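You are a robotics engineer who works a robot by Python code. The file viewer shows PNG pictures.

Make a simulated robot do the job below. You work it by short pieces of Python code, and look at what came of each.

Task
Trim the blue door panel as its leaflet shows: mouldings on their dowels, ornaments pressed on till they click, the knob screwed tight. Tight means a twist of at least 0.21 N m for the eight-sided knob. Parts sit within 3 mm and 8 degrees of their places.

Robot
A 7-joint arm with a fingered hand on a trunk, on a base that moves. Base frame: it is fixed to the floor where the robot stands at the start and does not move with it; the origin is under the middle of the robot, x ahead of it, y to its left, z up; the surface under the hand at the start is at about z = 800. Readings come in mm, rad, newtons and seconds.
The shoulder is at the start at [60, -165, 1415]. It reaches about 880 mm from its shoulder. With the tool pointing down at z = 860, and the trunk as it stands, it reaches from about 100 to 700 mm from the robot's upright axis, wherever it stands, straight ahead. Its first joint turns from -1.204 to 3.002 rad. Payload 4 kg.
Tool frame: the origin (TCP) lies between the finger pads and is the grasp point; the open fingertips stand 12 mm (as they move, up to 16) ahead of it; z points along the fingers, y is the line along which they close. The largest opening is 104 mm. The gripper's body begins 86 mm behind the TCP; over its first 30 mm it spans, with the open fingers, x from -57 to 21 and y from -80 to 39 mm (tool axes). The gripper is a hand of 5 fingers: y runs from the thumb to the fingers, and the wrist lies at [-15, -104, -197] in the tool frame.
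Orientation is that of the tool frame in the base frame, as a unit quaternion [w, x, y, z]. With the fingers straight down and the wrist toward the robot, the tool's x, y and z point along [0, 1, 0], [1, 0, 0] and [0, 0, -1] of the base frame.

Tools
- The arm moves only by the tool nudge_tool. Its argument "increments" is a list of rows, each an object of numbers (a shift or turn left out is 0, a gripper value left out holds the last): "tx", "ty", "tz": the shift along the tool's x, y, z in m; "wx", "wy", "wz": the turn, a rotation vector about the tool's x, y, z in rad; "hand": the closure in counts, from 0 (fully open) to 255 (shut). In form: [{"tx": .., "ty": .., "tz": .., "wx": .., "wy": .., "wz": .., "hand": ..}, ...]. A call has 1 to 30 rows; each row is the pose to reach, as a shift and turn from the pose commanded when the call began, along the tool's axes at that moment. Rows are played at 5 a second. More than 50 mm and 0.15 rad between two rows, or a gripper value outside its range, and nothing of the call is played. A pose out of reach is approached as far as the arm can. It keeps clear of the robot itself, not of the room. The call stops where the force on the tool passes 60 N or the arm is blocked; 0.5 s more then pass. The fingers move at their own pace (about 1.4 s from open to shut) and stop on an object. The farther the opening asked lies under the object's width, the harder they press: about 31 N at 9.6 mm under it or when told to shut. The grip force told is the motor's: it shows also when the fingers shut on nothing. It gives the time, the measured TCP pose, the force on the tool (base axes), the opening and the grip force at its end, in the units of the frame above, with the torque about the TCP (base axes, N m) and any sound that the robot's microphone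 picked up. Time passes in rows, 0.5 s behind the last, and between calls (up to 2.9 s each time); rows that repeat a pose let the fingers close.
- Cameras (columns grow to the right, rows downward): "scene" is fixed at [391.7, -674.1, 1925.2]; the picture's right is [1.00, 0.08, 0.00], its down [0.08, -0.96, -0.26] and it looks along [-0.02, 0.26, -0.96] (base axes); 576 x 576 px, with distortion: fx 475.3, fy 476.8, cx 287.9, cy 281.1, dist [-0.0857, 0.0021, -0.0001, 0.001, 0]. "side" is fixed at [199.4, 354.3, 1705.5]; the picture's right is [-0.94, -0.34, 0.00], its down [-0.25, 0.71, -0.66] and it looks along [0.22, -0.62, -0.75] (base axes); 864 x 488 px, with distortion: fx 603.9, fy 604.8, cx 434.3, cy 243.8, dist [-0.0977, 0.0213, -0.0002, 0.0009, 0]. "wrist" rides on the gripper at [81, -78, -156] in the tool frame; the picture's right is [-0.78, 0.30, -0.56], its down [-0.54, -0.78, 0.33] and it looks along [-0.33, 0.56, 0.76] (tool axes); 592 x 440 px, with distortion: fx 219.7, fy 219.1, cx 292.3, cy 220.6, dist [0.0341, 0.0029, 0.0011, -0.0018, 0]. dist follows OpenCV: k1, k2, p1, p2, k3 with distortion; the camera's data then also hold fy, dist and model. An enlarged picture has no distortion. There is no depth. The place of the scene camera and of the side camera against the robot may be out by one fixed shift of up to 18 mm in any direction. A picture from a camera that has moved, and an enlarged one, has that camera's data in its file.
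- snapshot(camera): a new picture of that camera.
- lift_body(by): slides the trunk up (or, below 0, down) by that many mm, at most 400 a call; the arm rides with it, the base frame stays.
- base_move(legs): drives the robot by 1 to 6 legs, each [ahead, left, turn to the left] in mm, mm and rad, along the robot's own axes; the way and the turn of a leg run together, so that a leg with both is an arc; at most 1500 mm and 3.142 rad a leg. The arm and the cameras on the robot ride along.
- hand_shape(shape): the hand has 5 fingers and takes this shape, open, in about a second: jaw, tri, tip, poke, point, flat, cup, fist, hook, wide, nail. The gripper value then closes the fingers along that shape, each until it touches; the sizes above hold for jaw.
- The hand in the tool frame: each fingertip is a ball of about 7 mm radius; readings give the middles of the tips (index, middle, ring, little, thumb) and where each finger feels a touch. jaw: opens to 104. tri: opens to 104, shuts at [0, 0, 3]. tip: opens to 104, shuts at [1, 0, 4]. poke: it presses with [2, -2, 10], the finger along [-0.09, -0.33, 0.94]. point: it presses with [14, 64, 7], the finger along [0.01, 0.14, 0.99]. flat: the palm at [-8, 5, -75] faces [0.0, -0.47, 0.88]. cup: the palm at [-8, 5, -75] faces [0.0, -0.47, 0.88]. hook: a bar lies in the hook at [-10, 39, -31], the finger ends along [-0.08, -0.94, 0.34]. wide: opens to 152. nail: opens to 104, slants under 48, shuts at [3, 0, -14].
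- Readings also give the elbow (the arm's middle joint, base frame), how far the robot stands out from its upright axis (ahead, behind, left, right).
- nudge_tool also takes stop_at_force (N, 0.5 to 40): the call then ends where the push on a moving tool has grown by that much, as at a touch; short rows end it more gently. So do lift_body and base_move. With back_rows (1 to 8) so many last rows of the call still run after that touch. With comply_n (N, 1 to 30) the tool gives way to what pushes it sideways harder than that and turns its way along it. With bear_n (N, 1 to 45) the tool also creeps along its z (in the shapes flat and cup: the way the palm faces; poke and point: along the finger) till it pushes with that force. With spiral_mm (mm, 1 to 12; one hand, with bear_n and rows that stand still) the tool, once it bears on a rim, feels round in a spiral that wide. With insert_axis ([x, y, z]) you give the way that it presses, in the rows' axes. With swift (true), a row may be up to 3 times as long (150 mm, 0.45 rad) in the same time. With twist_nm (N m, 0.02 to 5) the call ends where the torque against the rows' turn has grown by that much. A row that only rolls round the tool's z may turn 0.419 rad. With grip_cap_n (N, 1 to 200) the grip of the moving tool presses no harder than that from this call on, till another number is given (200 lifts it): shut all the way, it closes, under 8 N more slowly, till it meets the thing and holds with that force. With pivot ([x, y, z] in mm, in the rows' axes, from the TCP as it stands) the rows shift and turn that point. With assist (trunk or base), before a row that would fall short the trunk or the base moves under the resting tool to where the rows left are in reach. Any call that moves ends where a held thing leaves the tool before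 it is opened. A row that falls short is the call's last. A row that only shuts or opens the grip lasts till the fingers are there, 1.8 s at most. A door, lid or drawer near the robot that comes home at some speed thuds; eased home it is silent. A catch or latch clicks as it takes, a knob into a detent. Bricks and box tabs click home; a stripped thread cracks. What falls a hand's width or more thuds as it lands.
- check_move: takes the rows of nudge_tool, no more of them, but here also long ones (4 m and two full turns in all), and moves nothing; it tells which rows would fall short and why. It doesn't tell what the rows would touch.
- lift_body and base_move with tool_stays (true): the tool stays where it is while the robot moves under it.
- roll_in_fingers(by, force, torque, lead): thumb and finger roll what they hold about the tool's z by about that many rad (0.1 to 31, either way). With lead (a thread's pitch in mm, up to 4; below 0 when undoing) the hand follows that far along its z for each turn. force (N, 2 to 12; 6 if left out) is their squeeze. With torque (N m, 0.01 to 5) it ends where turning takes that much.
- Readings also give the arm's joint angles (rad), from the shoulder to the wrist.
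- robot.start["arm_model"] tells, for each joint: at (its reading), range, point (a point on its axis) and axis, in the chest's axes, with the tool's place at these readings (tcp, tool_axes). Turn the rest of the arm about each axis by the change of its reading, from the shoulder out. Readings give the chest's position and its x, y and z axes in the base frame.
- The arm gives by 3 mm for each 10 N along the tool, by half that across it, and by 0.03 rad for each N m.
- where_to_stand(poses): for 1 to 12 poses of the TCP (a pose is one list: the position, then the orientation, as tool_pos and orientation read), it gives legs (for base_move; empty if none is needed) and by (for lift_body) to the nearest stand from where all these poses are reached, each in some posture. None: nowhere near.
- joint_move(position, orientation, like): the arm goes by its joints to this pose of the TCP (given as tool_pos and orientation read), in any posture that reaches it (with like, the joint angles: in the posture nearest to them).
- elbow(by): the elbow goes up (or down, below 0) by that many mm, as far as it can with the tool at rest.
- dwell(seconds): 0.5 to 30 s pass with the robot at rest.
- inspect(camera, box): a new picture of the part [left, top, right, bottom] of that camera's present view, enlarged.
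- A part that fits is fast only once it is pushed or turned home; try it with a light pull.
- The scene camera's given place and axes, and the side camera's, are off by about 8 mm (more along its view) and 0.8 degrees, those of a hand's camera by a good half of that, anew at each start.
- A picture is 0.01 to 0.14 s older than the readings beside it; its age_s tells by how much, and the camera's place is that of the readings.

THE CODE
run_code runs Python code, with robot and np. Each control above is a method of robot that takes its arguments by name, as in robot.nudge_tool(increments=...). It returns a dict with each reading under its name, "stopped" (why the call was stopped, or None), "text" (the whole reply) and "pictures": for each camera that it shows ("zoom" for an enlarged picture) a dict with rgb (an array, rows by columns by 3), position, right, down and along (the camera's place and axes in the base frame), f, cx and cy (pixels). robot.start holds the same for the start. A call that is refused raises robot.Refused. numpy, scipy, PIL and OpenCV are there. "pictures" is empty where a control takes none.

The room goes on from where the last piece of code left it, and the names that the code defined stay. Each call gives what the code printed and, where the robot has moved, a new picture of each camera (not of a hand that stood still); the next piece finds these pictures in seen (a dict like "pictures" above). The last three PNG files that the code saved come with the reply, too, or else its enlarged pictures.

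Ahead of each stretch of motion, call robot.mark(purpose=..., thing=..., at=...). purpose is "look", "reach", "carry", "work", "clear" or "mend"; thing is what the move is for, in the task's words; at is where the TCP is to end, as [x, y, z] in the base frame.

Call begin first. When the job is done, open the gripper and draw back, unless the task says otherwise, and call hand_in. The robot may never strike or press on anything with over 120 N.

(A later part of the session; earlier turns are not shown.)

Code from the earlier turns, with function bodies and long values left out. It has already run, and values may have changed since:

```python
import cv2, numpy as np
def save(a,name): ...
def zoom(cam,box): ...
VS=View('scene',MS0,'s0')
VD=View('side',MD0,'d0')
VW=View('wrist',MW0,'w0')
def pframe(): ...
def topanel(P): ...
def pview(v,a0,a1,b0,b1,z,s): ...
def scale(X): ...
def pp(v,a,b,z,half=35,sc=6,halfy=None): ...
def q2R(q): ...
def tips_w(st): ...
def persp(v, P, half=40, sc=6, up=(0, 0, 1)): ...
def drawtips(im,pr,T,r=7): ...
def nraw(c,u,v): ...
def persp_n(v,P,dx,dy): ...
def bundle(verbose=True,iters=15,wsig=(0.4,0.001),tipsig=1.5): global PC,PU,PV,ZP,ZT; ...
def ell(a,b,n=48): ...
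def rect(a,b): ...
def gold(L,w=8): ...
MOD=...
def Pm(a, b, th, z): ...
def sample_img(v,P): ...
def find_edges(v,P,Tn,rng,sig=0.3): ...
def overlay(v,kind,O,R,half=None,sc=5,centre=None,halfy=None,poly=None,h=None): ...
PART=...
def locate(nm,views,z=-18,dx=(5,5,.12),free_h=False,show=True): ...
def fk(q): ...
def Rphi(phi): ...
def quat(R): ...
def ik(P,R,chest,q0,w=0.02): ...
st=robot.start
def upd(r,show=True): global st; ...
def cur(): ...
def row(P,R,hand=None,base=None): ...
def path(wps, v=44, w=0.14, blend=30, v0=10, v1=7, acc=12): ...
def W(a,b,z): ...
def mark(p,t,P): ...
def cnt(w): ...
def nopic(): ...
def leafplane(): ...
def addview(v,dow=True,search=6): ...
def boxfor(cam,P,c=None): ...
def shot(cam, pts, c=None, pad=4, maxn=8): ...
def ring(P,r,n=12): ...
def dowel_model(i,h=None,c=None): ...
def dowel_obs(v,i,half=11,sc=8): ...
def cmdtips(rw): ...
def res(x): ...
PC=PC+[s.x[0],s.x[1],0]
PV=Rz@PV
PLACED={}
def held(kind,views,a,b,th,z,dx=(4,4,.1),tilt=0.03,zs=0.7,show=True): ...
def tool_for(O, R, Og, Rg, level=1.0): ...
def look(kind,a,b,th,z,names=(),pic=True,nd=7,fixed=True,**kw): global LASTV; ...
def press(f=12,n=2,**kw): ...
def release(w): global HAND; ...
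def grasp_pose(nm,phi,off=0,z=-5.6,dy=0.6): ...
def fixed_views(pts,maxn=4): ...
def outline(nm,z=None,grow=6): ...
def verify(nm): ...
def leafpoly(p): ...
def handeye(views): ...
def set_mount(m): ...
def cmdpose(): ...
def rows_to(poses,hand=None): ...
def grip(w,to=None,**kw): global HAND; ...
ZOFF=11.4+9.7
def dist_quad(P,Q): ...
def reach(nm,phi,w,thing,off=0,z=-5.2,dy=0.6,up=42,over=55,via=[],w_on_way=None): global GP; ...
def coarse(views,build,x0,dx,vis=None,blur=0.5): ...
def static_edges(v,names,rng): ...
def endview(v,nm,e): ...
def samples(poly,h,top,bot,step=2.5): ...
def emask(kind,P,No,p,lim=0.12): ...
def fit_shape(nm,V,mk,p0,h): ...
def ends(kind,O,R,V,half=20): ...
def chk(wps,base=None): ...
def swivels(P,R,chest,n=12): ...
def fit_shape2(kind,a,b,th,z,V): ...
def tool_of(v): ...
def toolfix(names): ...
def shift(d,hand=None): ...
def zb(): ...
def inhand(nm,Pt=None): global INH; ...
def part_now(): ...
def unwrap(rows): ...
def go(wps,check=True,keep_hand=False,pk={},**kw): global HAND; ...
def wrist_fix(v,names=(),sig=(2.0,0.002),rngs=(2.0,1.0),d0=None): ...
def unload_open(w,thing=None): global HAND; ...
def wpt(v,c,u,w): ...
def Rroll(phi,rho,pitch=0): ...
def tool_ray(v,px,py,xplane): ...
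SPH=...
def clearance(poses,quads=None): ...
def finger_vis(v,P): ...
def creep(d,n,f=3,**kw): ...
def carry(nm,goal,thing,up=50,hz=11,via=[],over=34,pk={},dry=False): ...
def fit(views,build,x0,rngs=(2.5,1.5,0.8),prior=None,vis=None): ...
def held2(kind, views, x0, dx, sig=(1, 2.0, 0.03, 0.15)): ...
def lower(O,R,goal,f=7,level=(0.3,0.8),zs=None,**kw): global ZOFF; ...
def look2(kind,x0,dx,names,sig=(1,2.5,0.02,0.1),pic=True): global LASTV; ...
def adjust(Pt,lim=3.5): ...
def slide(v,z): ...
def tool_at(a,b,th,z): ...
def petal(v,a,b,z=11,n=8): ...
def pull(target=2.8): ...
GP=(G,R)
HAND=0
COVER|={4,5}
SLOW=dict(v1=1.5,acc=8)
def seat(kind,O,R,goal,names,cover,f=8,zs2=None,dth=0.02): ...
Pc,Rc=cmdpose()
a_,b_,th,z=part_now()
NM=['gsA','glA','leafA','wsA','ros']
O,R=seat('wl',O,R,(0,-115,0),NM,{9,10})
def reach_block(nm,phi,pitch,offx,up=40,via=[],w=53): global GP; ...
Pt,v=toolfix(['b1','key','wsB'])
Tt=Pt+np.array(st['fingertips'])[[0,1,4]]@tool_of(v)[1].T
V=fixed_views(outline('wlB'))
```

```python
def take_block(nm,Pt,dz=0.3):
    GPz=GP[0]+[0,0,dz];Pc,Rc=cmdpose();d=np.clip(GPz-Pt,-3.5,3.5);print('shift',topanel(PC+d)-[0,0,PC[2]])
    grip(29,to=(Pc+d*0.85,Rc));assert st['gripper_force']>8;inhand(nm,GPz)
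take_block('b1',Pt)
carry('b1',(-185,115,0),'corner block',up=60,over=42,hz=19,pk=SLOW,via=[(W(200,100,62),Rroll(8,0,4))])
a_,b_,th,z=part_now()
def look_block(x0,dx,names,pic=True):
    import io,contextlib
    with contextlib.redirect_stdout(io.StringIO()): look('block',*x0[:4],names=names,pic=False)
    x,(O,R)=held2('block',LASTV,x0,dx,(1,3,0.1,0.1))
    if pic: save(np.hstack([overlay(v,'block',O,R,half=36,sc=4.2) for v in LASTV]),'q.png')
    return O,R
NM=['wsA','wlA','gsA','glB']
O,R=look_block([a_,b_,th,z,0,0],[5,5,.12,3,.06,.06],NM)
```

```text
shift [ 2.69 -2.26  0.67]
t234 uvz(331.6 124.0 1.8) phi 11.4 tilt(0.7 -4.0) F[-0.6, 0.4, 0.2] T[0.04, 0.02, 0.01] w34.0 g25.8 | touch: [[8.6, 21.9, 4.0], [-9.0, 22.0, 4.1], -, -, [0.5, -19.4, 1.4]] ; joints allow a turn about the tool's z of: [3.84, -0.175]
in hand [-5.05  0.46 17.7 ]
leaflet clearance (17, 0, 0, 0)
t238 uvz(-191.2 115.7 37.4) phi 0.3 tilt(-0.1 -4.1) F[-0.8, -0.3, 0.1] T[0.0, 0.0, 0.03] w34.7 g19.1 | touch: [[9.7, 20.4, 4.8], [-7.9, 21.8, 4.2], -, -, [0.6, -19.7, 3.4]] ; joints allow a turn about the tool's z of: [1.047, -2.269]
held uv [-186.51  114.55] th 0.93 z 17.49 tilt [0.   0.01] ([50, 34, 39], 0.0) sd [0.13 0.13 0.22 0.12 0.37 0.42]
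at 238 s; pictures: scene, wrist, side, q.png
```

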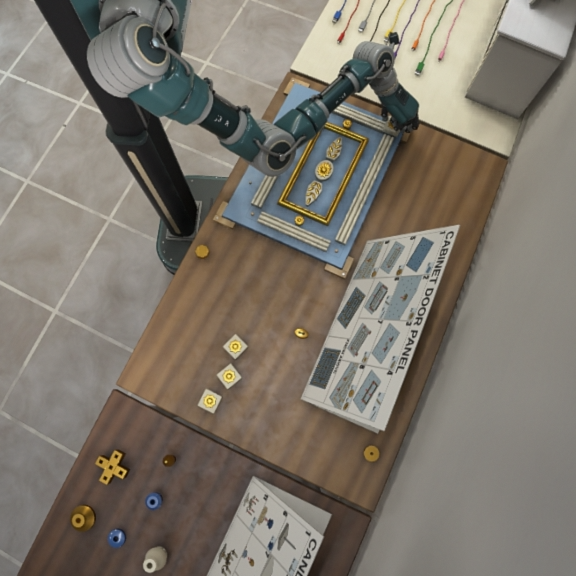

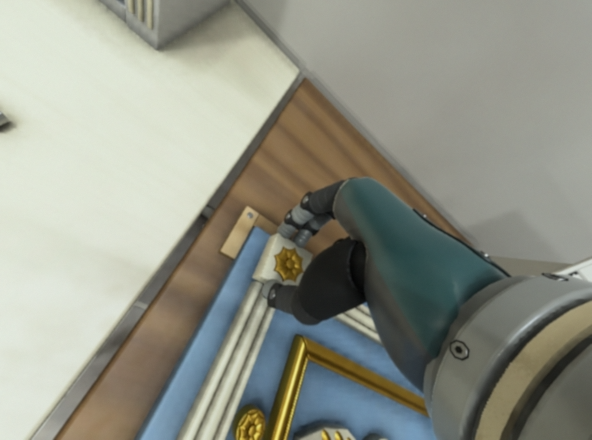

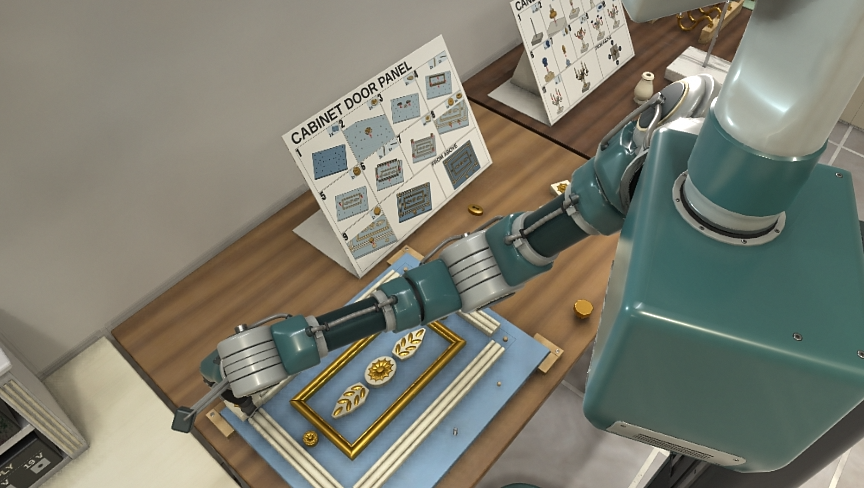

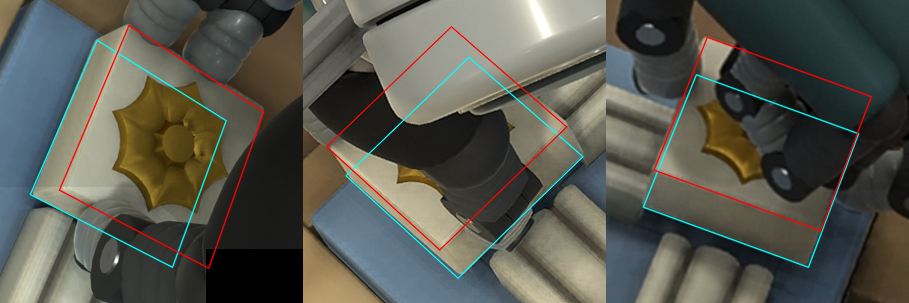

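```python
def seat_block(O,R,goal,names):
    a,b,th=goal;sa,sb=np.sign(a),np.sign(b);z0=O[2]-ZP
    mark('work','corner block',W(a,b,20))
    lower(O,R,(a+sa*0.9,b+sb*1.0,th),level=(0.7,0.7),zs=[max(z0,17.5),16.8,15,12.5,10.3,9.8],f=4)
    O,R=look_block([a+sa*.9,b+sb,th,zb(),0,0],[3,3,.05,2,.04,.04],names,False)
    if O[2]-ZP>13: return O,R
    lower(O,R,(a+sa*0.15,b+sb*0.15,th),level=(0.5,0.5),zs=[O[2]-ZP-0.5,8,6.5,5,3.5,2,0.5,-1],f=5)
    return look_block([a,b,th,zb(),0,0],[2,2,.05,2,.08,.08],names,True)
O,R=seat_block(O,R,(-185,115,0),NM)
```

```text
t240 uvz(-190.3 115.6 31.8) phi -0.8 tilt(-0.2 -4.1) F[0.7, -0.2, -0.1] T[0.01, 0.0, -0.01] w35.2 g19.3 | touch: [[9.5, 21.7, 4.6], [-8.7, 21.8, 3.6], -, -, [1.6, -20.9, 2.8]] ; joints allow a turn about the tool's z of: [1.047, -2.269] ; stopped in row 6: the force on the tool changed by as much as was asked; the commanded pose now lies on the row's line, as far along as the tool got
   part bottom at 11.2
held uv [-186.03  115.04] th 0.43 z 12.15 tilt [-1.03 -0.32] ([50, 23, 40], 0.01) sd [0.12 0.15 0.24 0.12 0.46 0.35]
t242 uvz(-188.6 118.8 25.7) phi -1.2 tilt(-0.1 -3.6) F[0.1, 1.5, 1.0] T[0.01, 0.0, 0.0] w35.4 g20.2 | touch: [[8.6, 20.3, 4.6], [-9.1, 20.6, 3.9], -, -, [0.7, -20.9, 3.0]] ; joints allow a turn about the tool's z of: [1.047, -2.269] ; stopped in row 8: the force on the tool changed by as much as was asked; the commanded pose now lies on the row's line, as far along as the tool got
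   part bottom at 3.5
held uv [-184.61  116.58] th -0.47 z 4.74 tilt [-0.26  1.32] ([54, 34, 37], 0.01) sd [0.13 0.16 0.25 0.15 0.43 0.43]
at 242 s; pictures: scene, wrist, side, q.png
```

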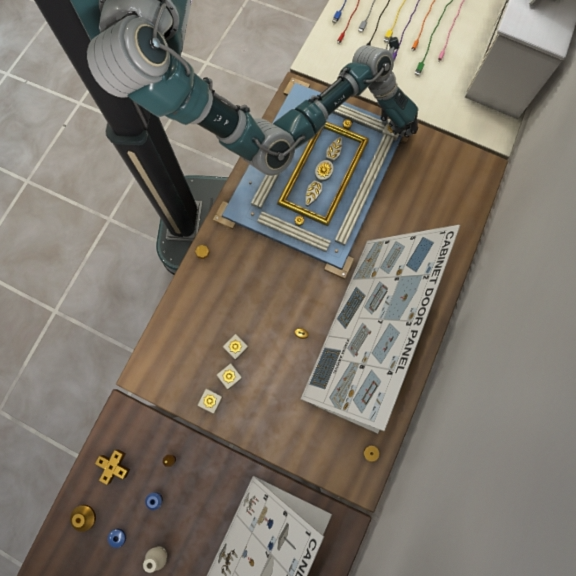

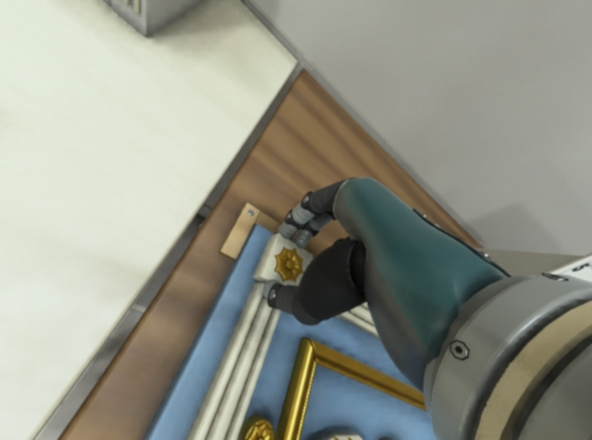

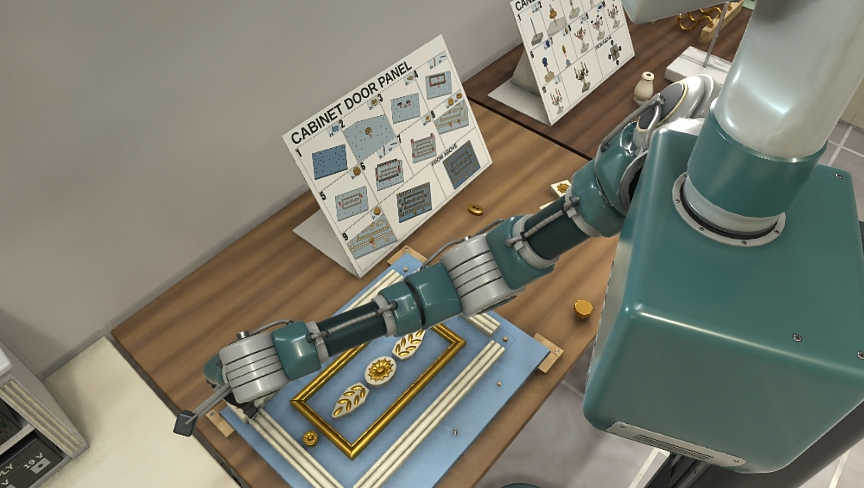

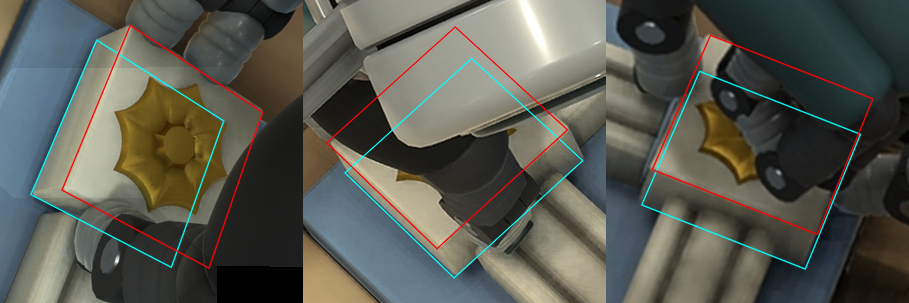

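```python
import inspect
names=[n for n in PLACED]
print(names)
c=robot.snapshot(camera='wrist')['pictures']['wrist'];save(c['rgb'],'w.png')
c=robot.snapshot(camera='scene')['pictures']['scene'];save(c['rgb'],'s.png')
c=robot.snapshot(camera='side')['pictures']['side'];save(c['rgb'],'d.png')
```

```text
['ros', 'leafA', 'leafB', 'glA', 'gsA', 'glB', 'gsB', 'studA', 'studB', 'wsB', 'wsA', 'wlA', 'wlB']
at 242 s; pictures: w.png, s.png, d.png
```

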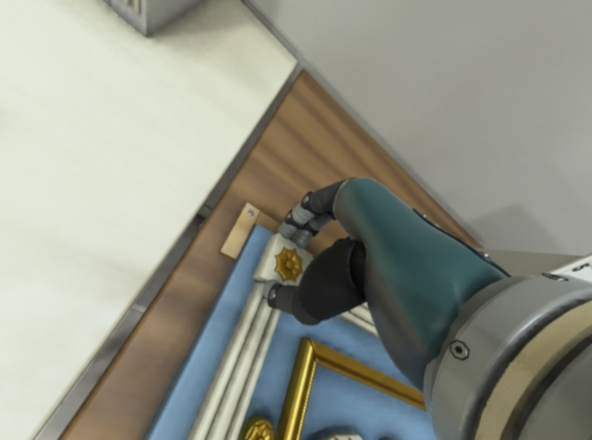

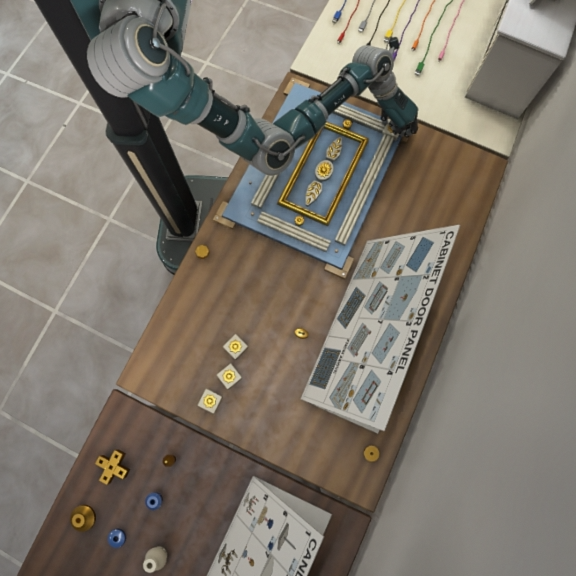

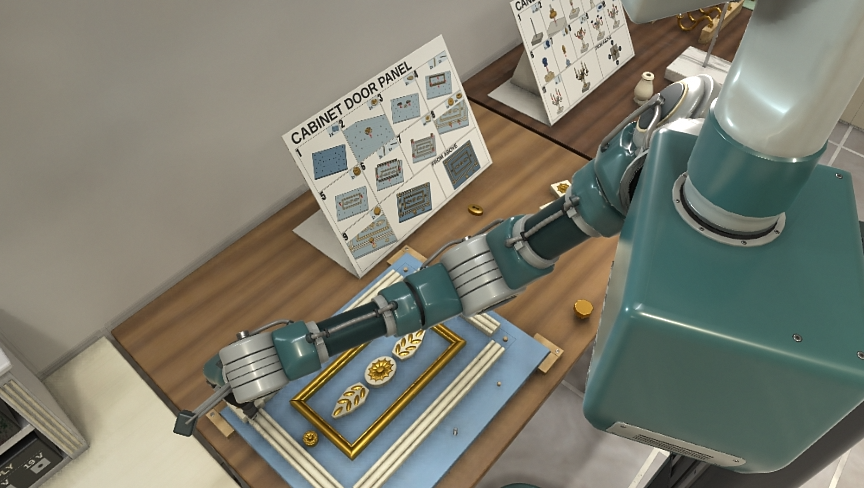

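```python
N1=['wsA','wlA','gsA','glB','studA']
O,R=look_block([-185,115,0,4.5,0,0],[3,3,.05,2,.06,.06],N1,True)
z=zoom('wrist',[235,215,333,288]);save(z['rgb'],'z.png')
print(topanel(tips_w(st)[0])-[0,0,ZP],topanel(tips_w(st)[1])-[0,0,ZP],topanel(tips_w(st)[4])-[0,0,ZP])
print(topanel(cmdpose()[0])-[0,0,ZP],topanel(tool_of(LASTV[0])[0])-[0,0,ZP])
for k in ['ws','wl','block','key','plate','knob']: print(k,MOD[k][0].min(0),MOD[k][0].max(0),MOD[k][1:])
```

```text
held uv [-184.69  116.47] th -0.61 z 4.27 tilt [-0.98  1.15] ([49, 32, 36], 0.01) sd [0.13 0.16 0.23 0.14 0.46 0.39]
[-196.85  143.32   19.85] [-178.63  144.1    20.56] [-189.68   93.04   24.26]
[-188.69  117.31   22.69] [-191.5   117.41   25.89]
ws [-93.45 -13.85] [93.45 13.85] (11.5, 2, 1)
wl [-163.45  -13.85] [163.45  13.85] (11.5, 2, 1)
block [-20.85 -20.85] [20.85 20.85] (16, 1, 1)
key [-16.9  -10.95] [16.9  10.95] (8.6, 1, 1)
plate [-17. -17.] [17. 17.] (5, 1, 0)
knob [-16.5 -16.5] [16.5 16.5] (25.2, 1, 0)
at 242 s; pictures: scene, wrist, side, q.png, z.png
```

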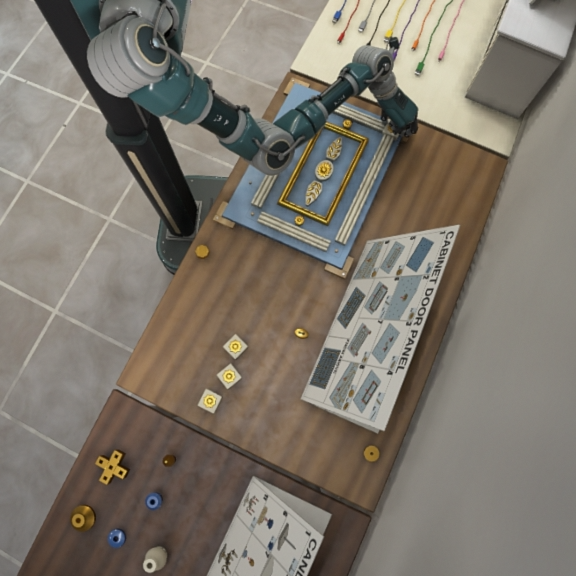

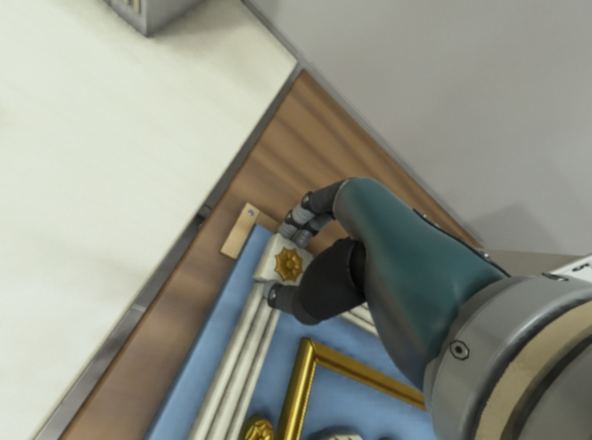

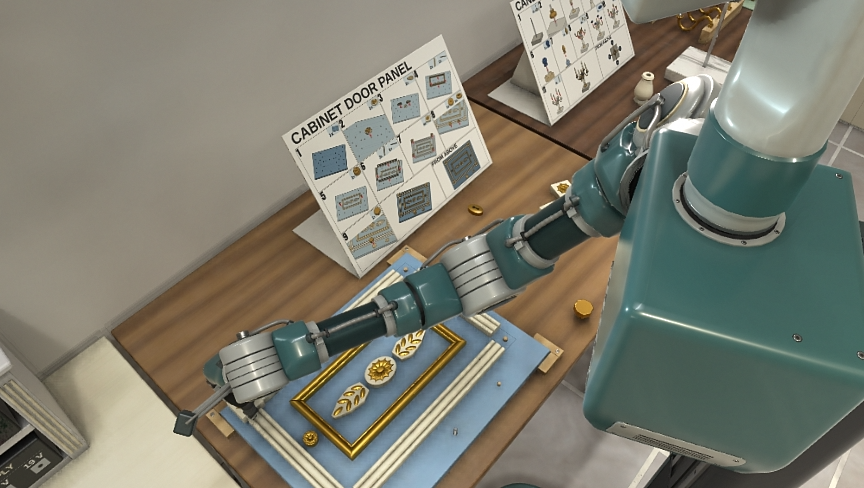

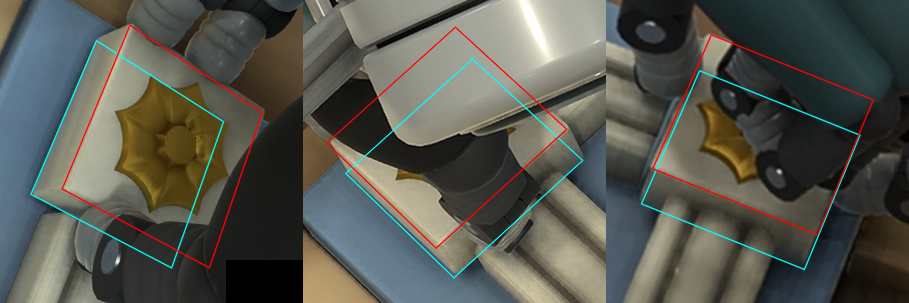

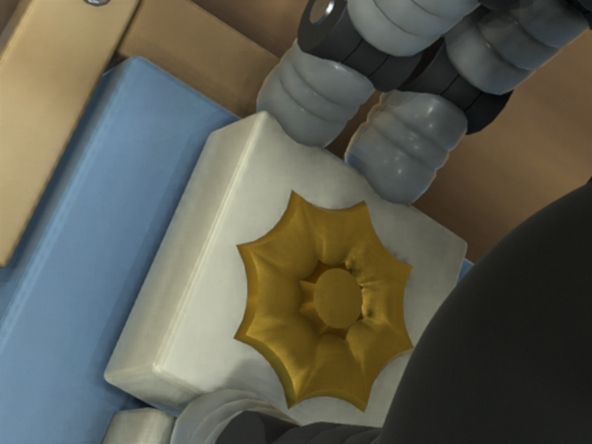

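```python
mark('work','corner block',W(-190,115,21))
lower(O,R,(-185,115.1,0),level=(0.5,0.5),zs=[O[2]-ZP,3.2,2,0.8,-0.5,-2],f=7)
O,R=look_block([-185,115,0,zb(),0,0],[2,2,.05,2,.06,.06],N1,True)
```

```text
t244 uvz(-189.9 116.4 23.8) phi -0.5 tilt(0.2 -3.1) F[0.8, -0.1, 1.3] T[0.02, 0.09, 0.01] w35.4 g20.2 | touch: [[8.5, 21.8, 3.5], [-8.6, 21.4, 4.4], -, -, [0.4, -21.1, 2.8]] ; joints allow a turn about the tool's z of: [1.047, -2.269] ; stopped in row 6: the force on the tool changed by as much as was asked; the commanded pose now lies on the row's line, as far along as the tool got
   part bottom at 1.9
held uv [-184.87  115.71] th 0.08 z 3.73 tilt [-0.02  0.73] ([47, 46, 32], 0.0) sd [0.12 0.14 0.23 0.18 0.46 0.41]
at 244 s; pictures: scene, wrist, side, q.png
```

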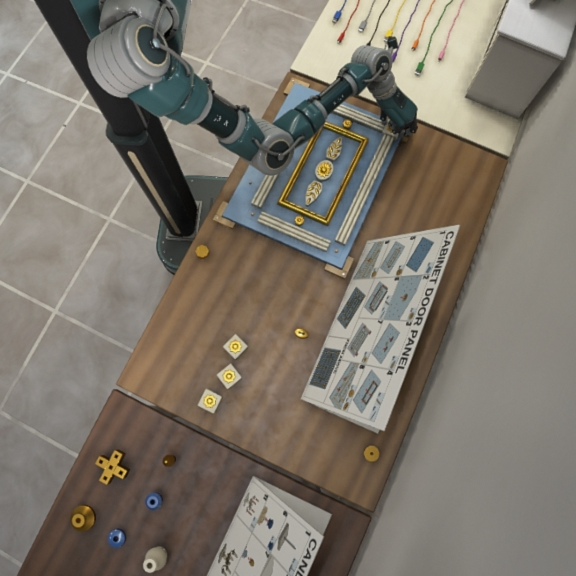

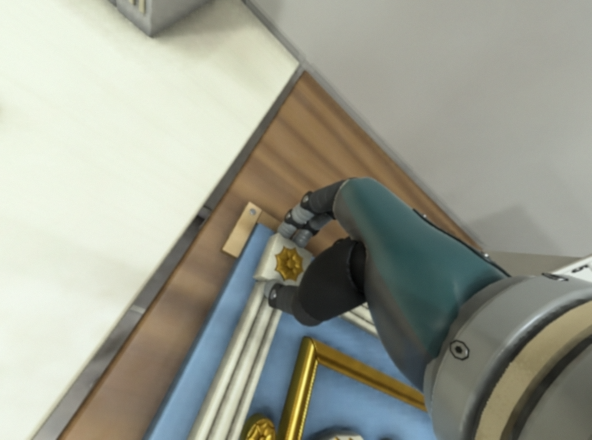

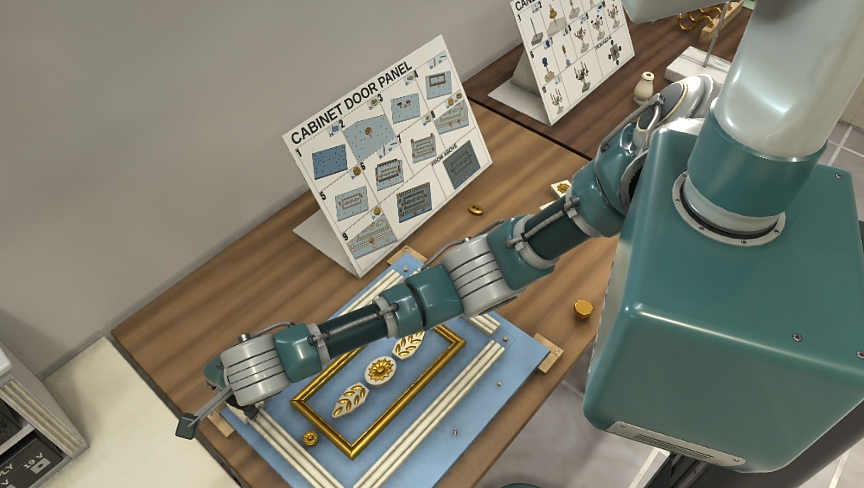

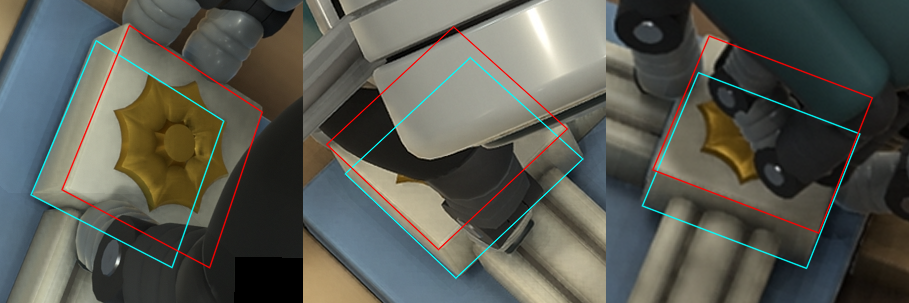

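```python
def over_top(a,b,zt,phi,w=48):
    # let go, rise, and shut the tips above the part's middle
    global HAND,ZOFF
    Pt=tool_of(LASTV[0])[0];base=Pc,Rc=cmdpose();mark('work','corner block',W(a,b,zt+8))
    R=Rphi(phi);G=W(a,b,zt+14.5)-R[:,1]*1.0;G=G+np.r_[np.clip((Pc-Pt)[:2],-2,2)*0.5,0]
    up=np.array([0,0,1.]);P1=Pc+up*1.0
    rows=[row(P1,Rc,cnt(w),base),row(P1+up*.5,Rc,cnt(w),base),row(Pc+(G-Pc)*[.3,.3,.6],Rc,cnt(w),base),row(G,R,cnt(w),base),row(G,R,cnt(2),base)]
    r=upd(robot.nudge_tool(increments=rows));HAND=cnt(2);ZOFF=21+10;return r
over_top(-185,115,24.7,0)
Pt,v=toolfix(N1);print(st['fingertips'])
z=zoom('wrist',[235,215,333,288]);save(z['rgb'],'z.png')
```

```text
t247 uvz(-184.1 114.3 40.4) phi -0.2 tilt(-0.1 -0.3) F[0.1, 0.1, 0.1] T[0.02, -0.02, -0.03] w0.0 g10.6 | joints allow a turn about the tool's z of: [1.222, -2.443]
wrist fix: dowels [] edges 160 med 0.28 [-1.39 -1.11 -1.1   0.97 -0.34 -1.63]
tcp by camera [-186.64  113.86   42.54] cam reading [-184.51  113.87   42.07] commanded [-183.46  113.75   39.15]
[[9.1, 3.9, 4.6], [-7.8, 3.0, 4.0], [-25.3, -7.0, -56.4], [-35.9, -7.8, -62.3], [0.2, -7.6, 2.5]]
at 247 s; pictures: scene, wrist, side, z.png
```

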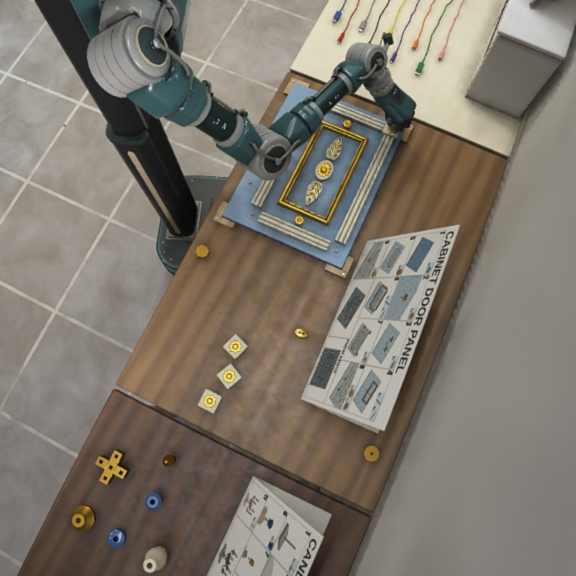

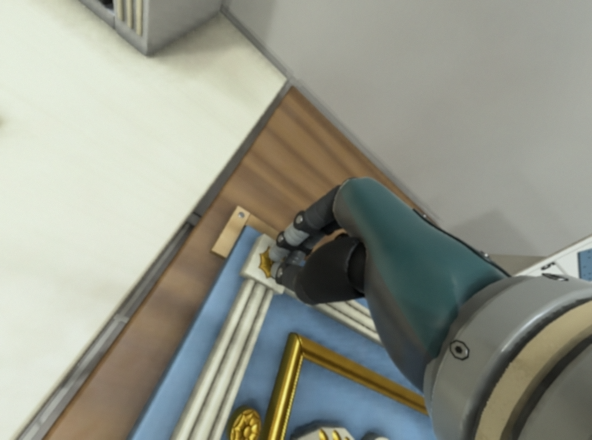

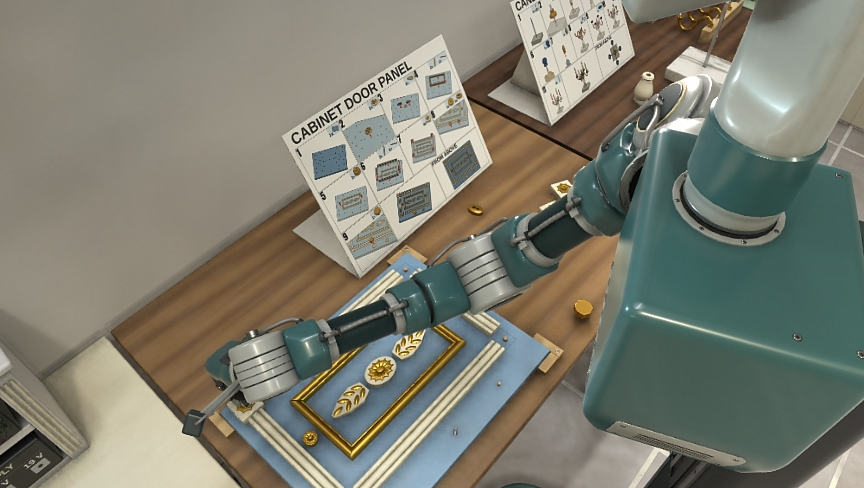

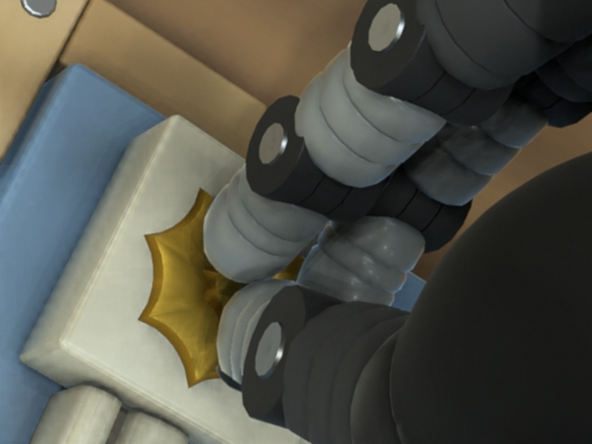

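```python
r=press(14,n=4)
O,R=look_block([-185,115,0,1,0,0],[2,2,.05,3,.06,.06],N1,True)
```

```text
t248 uvz(-184.0 117.5 28.7) phi -0.3 tilt(-0.5 0.2) F[-0.7, -2.7, 14.2] T[0.04, -0.02, 0.02] w0.0 g31.4 | mean force: [-0.03, -0.9, 7.29] ; touch: [[6.3, 0.4, 5.8], -, -, -, -] ; joints allow a turn about the tool's z of: [0.873, -2.443] ; heard: snap
   part bottom at -2.3
held uv [-184.02  114.69] th -1.62 z -0.84 tilt [-2.21 -3.08] ([54, 30, 29], 0.02) sd [0.15 0.22 0.23 0.19 0.51 0.45]
at 248 s; pictures: scene, wrist, side, q.png
```

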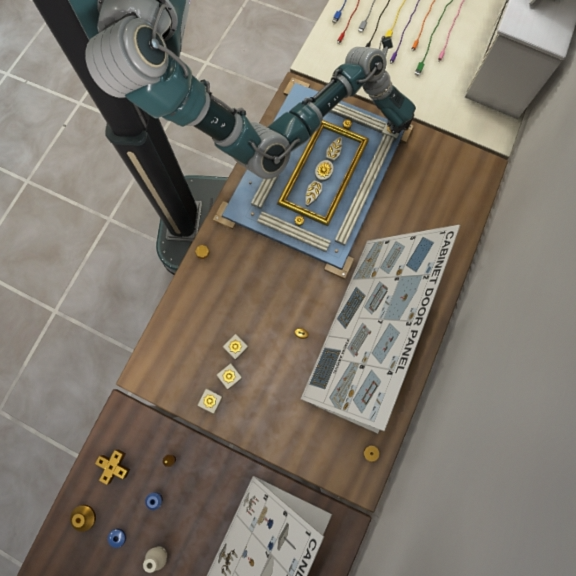

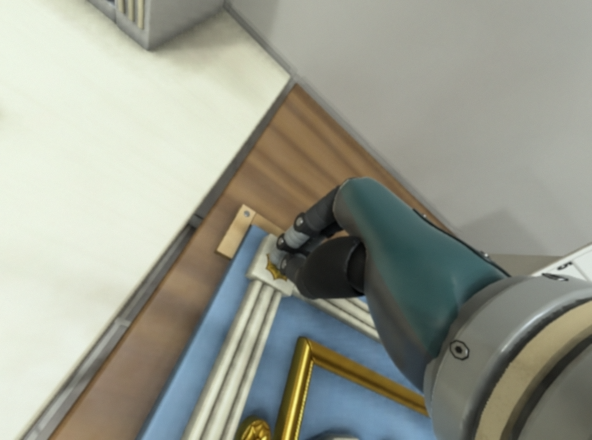

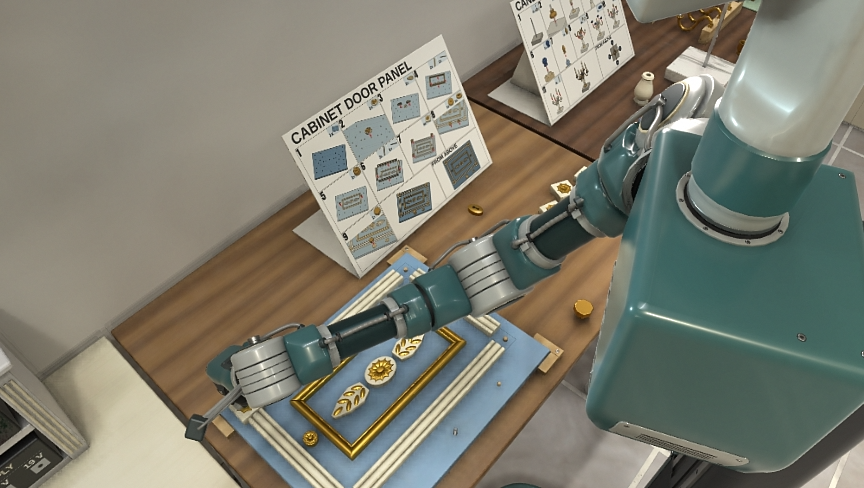

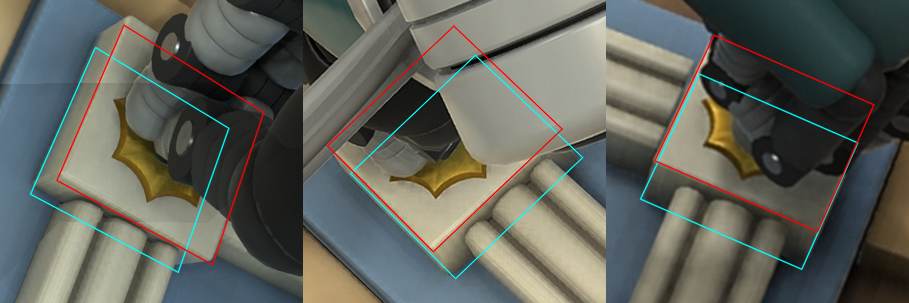

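```python
PART['b1']=['block',-185,115,0];PLACED['b1']=1;COVER.add(0)
reach_block('b2',np.degrees(PART['b2'][3]),4,0,up=45)
Pt,v=toolfix(['b2','b3','b4'])
print('goal',topanel(GP[0])-[0,0,ZP])
z=zoom('wrist',[225,205,343,298]);save(z['rgb'],'z.png')
```

```text
leaflet clearance (91, 8, 0, 0)
t253 uvz(500.0 -4.6 -2.4) phi -19.0 tilt(-1.4 -3.7) F[0.3, -0.3, 0.0] T[0.01, -0.01, -0.01] w52.1 g0.2 | joints allow a turn about the tool's z of: [2.618, -0.175]
wrist fix: dowels [] edges 50 med 0.19 [-0.31 -0.79  0.85  0.51 -0.65  0.17]
tcp by camera [499.4   -3.81  -2.61] cam reading [499.57  -4.92  -1.94] commanded [499.5   -4.44  -0.95]
goal [499.29  -4.3   -0.6 ]
at 253 s; pictures: scene, wrist, side, z.png
```

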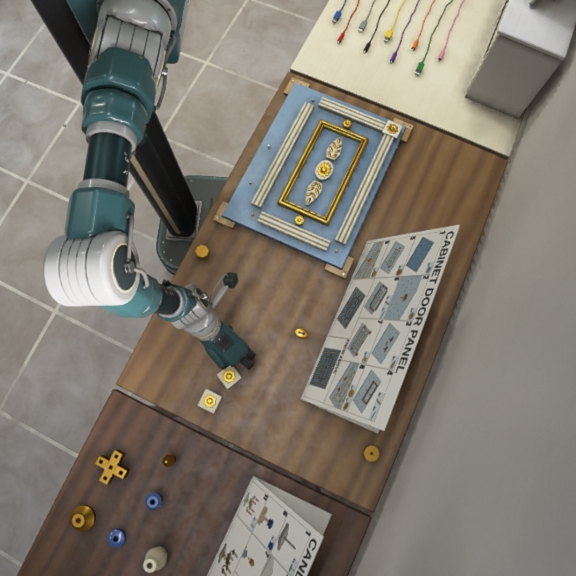

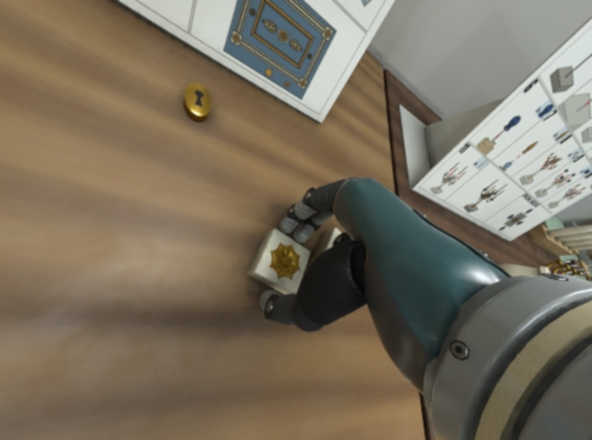

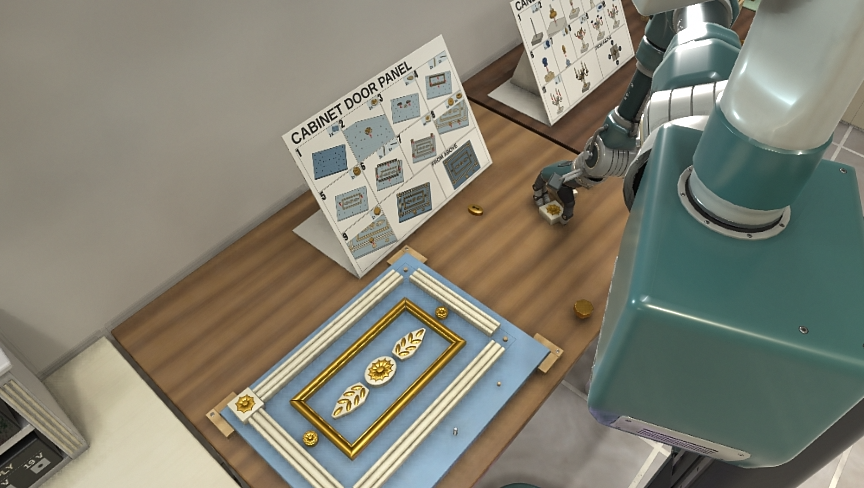

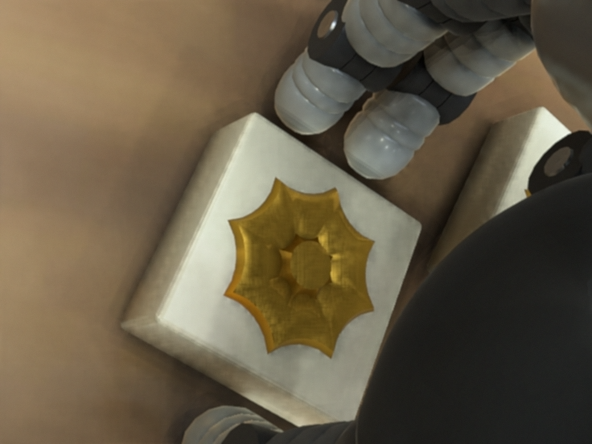

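```python
V=verify('b1')
take_block('b2',Pt)
print(carry('b2',(-185,-115,np.pi/2),'corner block',up=60,over=42,hz=19,dry=True))
```

```text
held uv [-184.98  115.05] th -1.62 z 0.36 tilt [0.11 0.11] ([70, 68], 0.0) sd [0.08 0.09 0.16 0.09 0.28 0.25]
shift [-0.11 -0.49  2.31]
t255 uvz(500.5 -5.0 -0.3) phi -19.0 tilt(-1.4 -3.7) F[-0.1, 0.9, 0.0] T[0.01, 0.02, 0.01] w32.6 g18.0 | touch: [[9.2, 20.6, 3.5], [-8.3, 22.0, 3.8], -, -, [-0.3, -20.5, 2.3]] ; joints allow a turn about the tool's z of: [2.618, -0.175]
in hand [-0.03  0.43 17.71]
leaflet clearance (136, 0, 0, 0)
(21, 'every row is in reach')
at 255 s; pictures: scene, wrist, side, 1973_zoom.png, 1975_zoom.png
```

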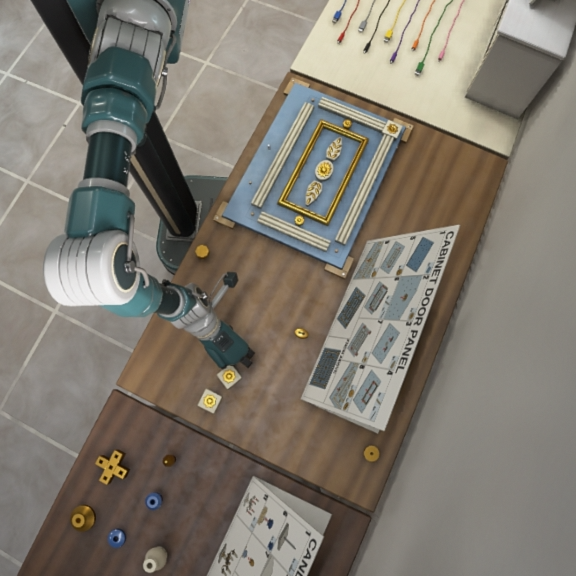

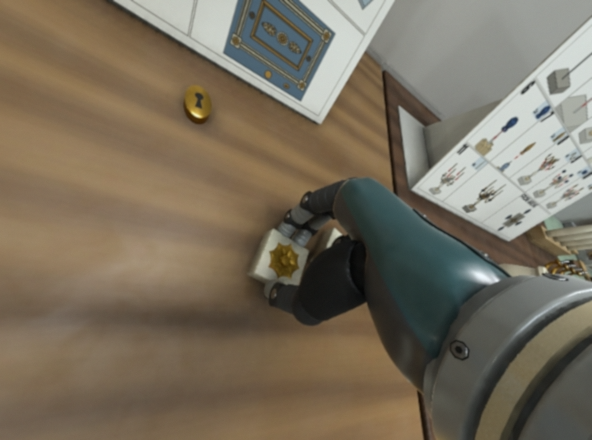

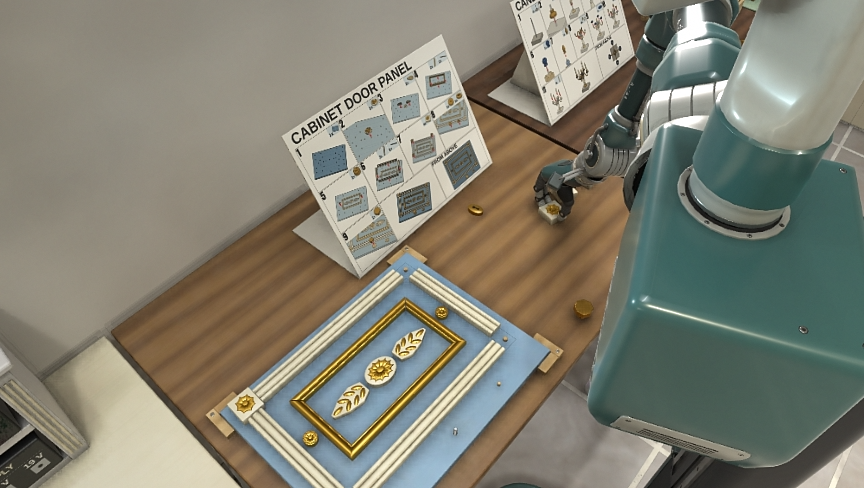

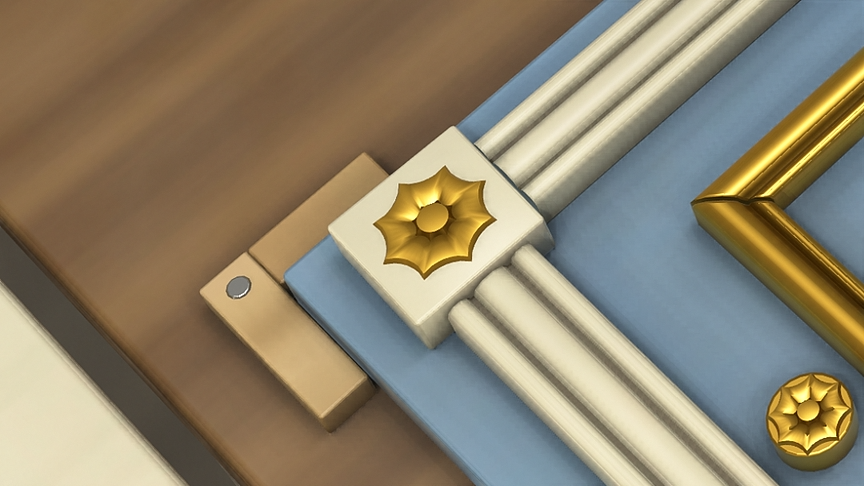

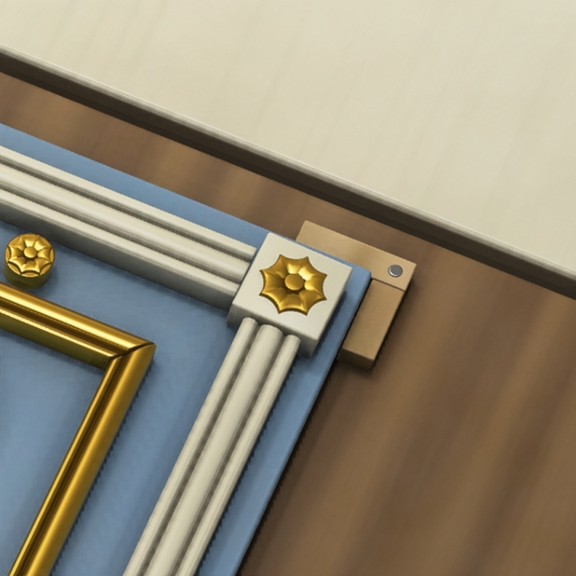

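```python
print(st['fingertips'],st['touch'] if 'touch' in st else '')
print([topanel(p)-[0,0,ZP-18] for p in tips_w(st)[[0,1,4]]])
Pt,v=toolfix(['b3','b4','key'])
O,R=look_block([*PART['b2'][1:],-18,0,0],[3,3,.1,2,.06,.06],['b3','b4','key'],True)
z=zoom('wrist',[235,222,333,312]);save(z['rgb'],'z.png')
```

```text
[[9.9, 25.0, 4.7], [-8.8, 26.3, 4.1], [-24.3, -7.5, -60.5], [-36.4, -6.7, -67.3], [-0.2, -25.1, 2.9]] [[9.2, 20.6, 3.5], [-8.3, 22.0, 3.8], None, None, [-0.3, -20.5, 2.3]]
[array([499.2 ,  21.55,  11.25]), array([517.31,  16.72,  11.73]), array([492.51, -28.88,  16.52])]
wrist fix: dowels [] edges 67 med 0.26 [ 1.11 -0.17  0.37  0.88  0.12  0.99]
tcp by camera [499.1   -3.67  -1.08] cam reading [498.07  -4.2   -1.44] commanded [499.32  -4.65   1.22]
held uv [498.4   -4.71] th -17.99 z -17.86 tilt [-0.95 -0.3 ] ([61, 62], 0.0) sd [0.16 0.14 0.24 0.23 0.38 0.27]
at 255 s; pictures: scene, wrist, side, q.png, z.png
```

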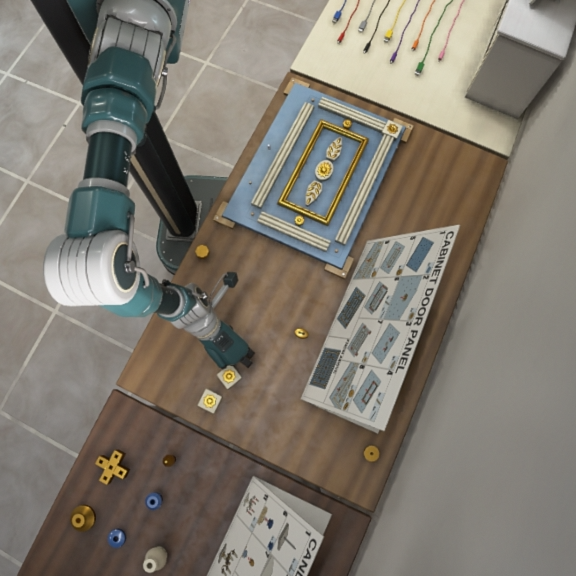

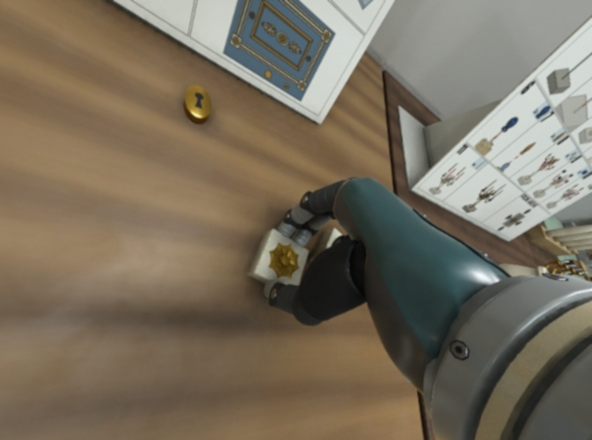

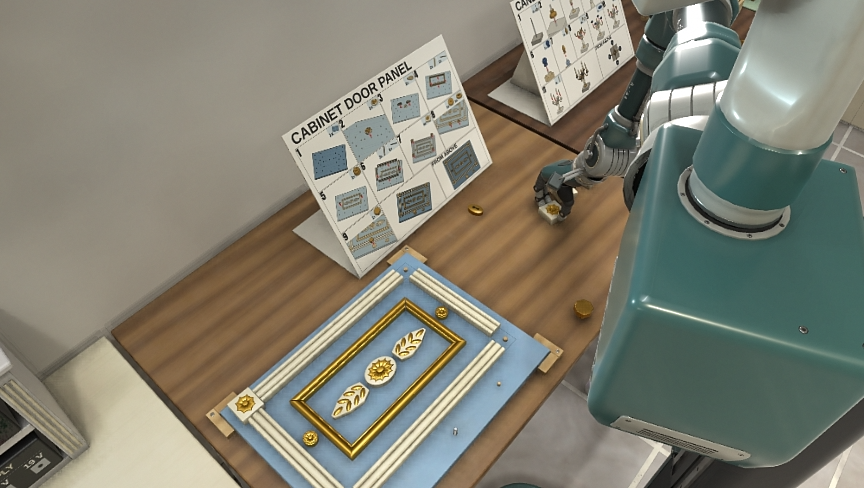

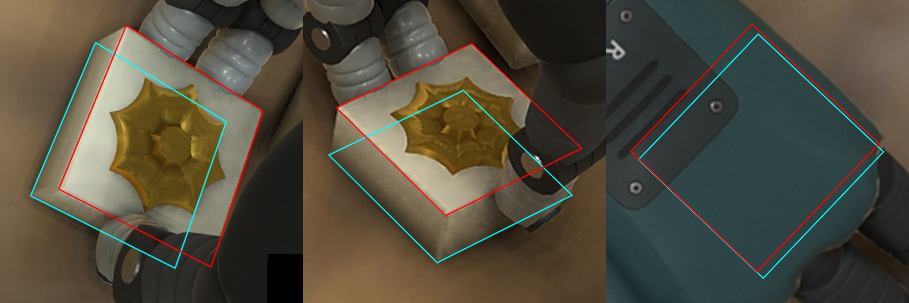

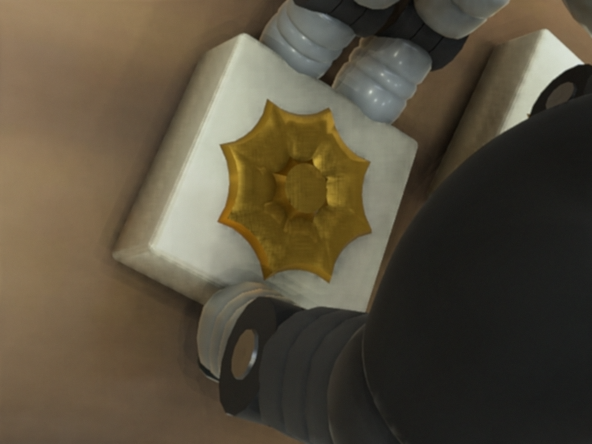

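```python
INH=(lambda P0,R0:(R0.T@(O-P0),R0.T@R))(*tool_of(LASTV[0]))
carry('b2',(-185.9,-116,np.pi/2),'corner block',up=60,over=42,hz=19,pk=SLOW)
N2=['wsA','wlB','gsA','glA','studA']
O,R=look_block([*part_now(),0,0],[5,5,.12,3,.06,.06],N2)
```

```text
leaflet clearance (136, 0, 0, 0)
t260 uvz(-187.0 -116.2 35.7) phi 88.7 tilt(3.1 -0.2) F[-0.5, -0.1, -0.3] T[0.01, -0.01, -0.01] w34.4 g16.9 | touch: [[8.7, 21.8, 4.8], [-8.9, 19.9, 4.0], -, -, [-0.4, -21.3, 2.4]] ; joints allow a turn about the tool's z of: [1.571, -3.316]
held uv [-187.17 -117.  ] th 88.62 z 17.76 tilt [-1.08 -0.25] ([57, 0, 41], 0.01) sd [0.16 0.11 0.23 0.17 0.44 0.35]
at 260 s; pictures: scene, wrist, side, q.png
```

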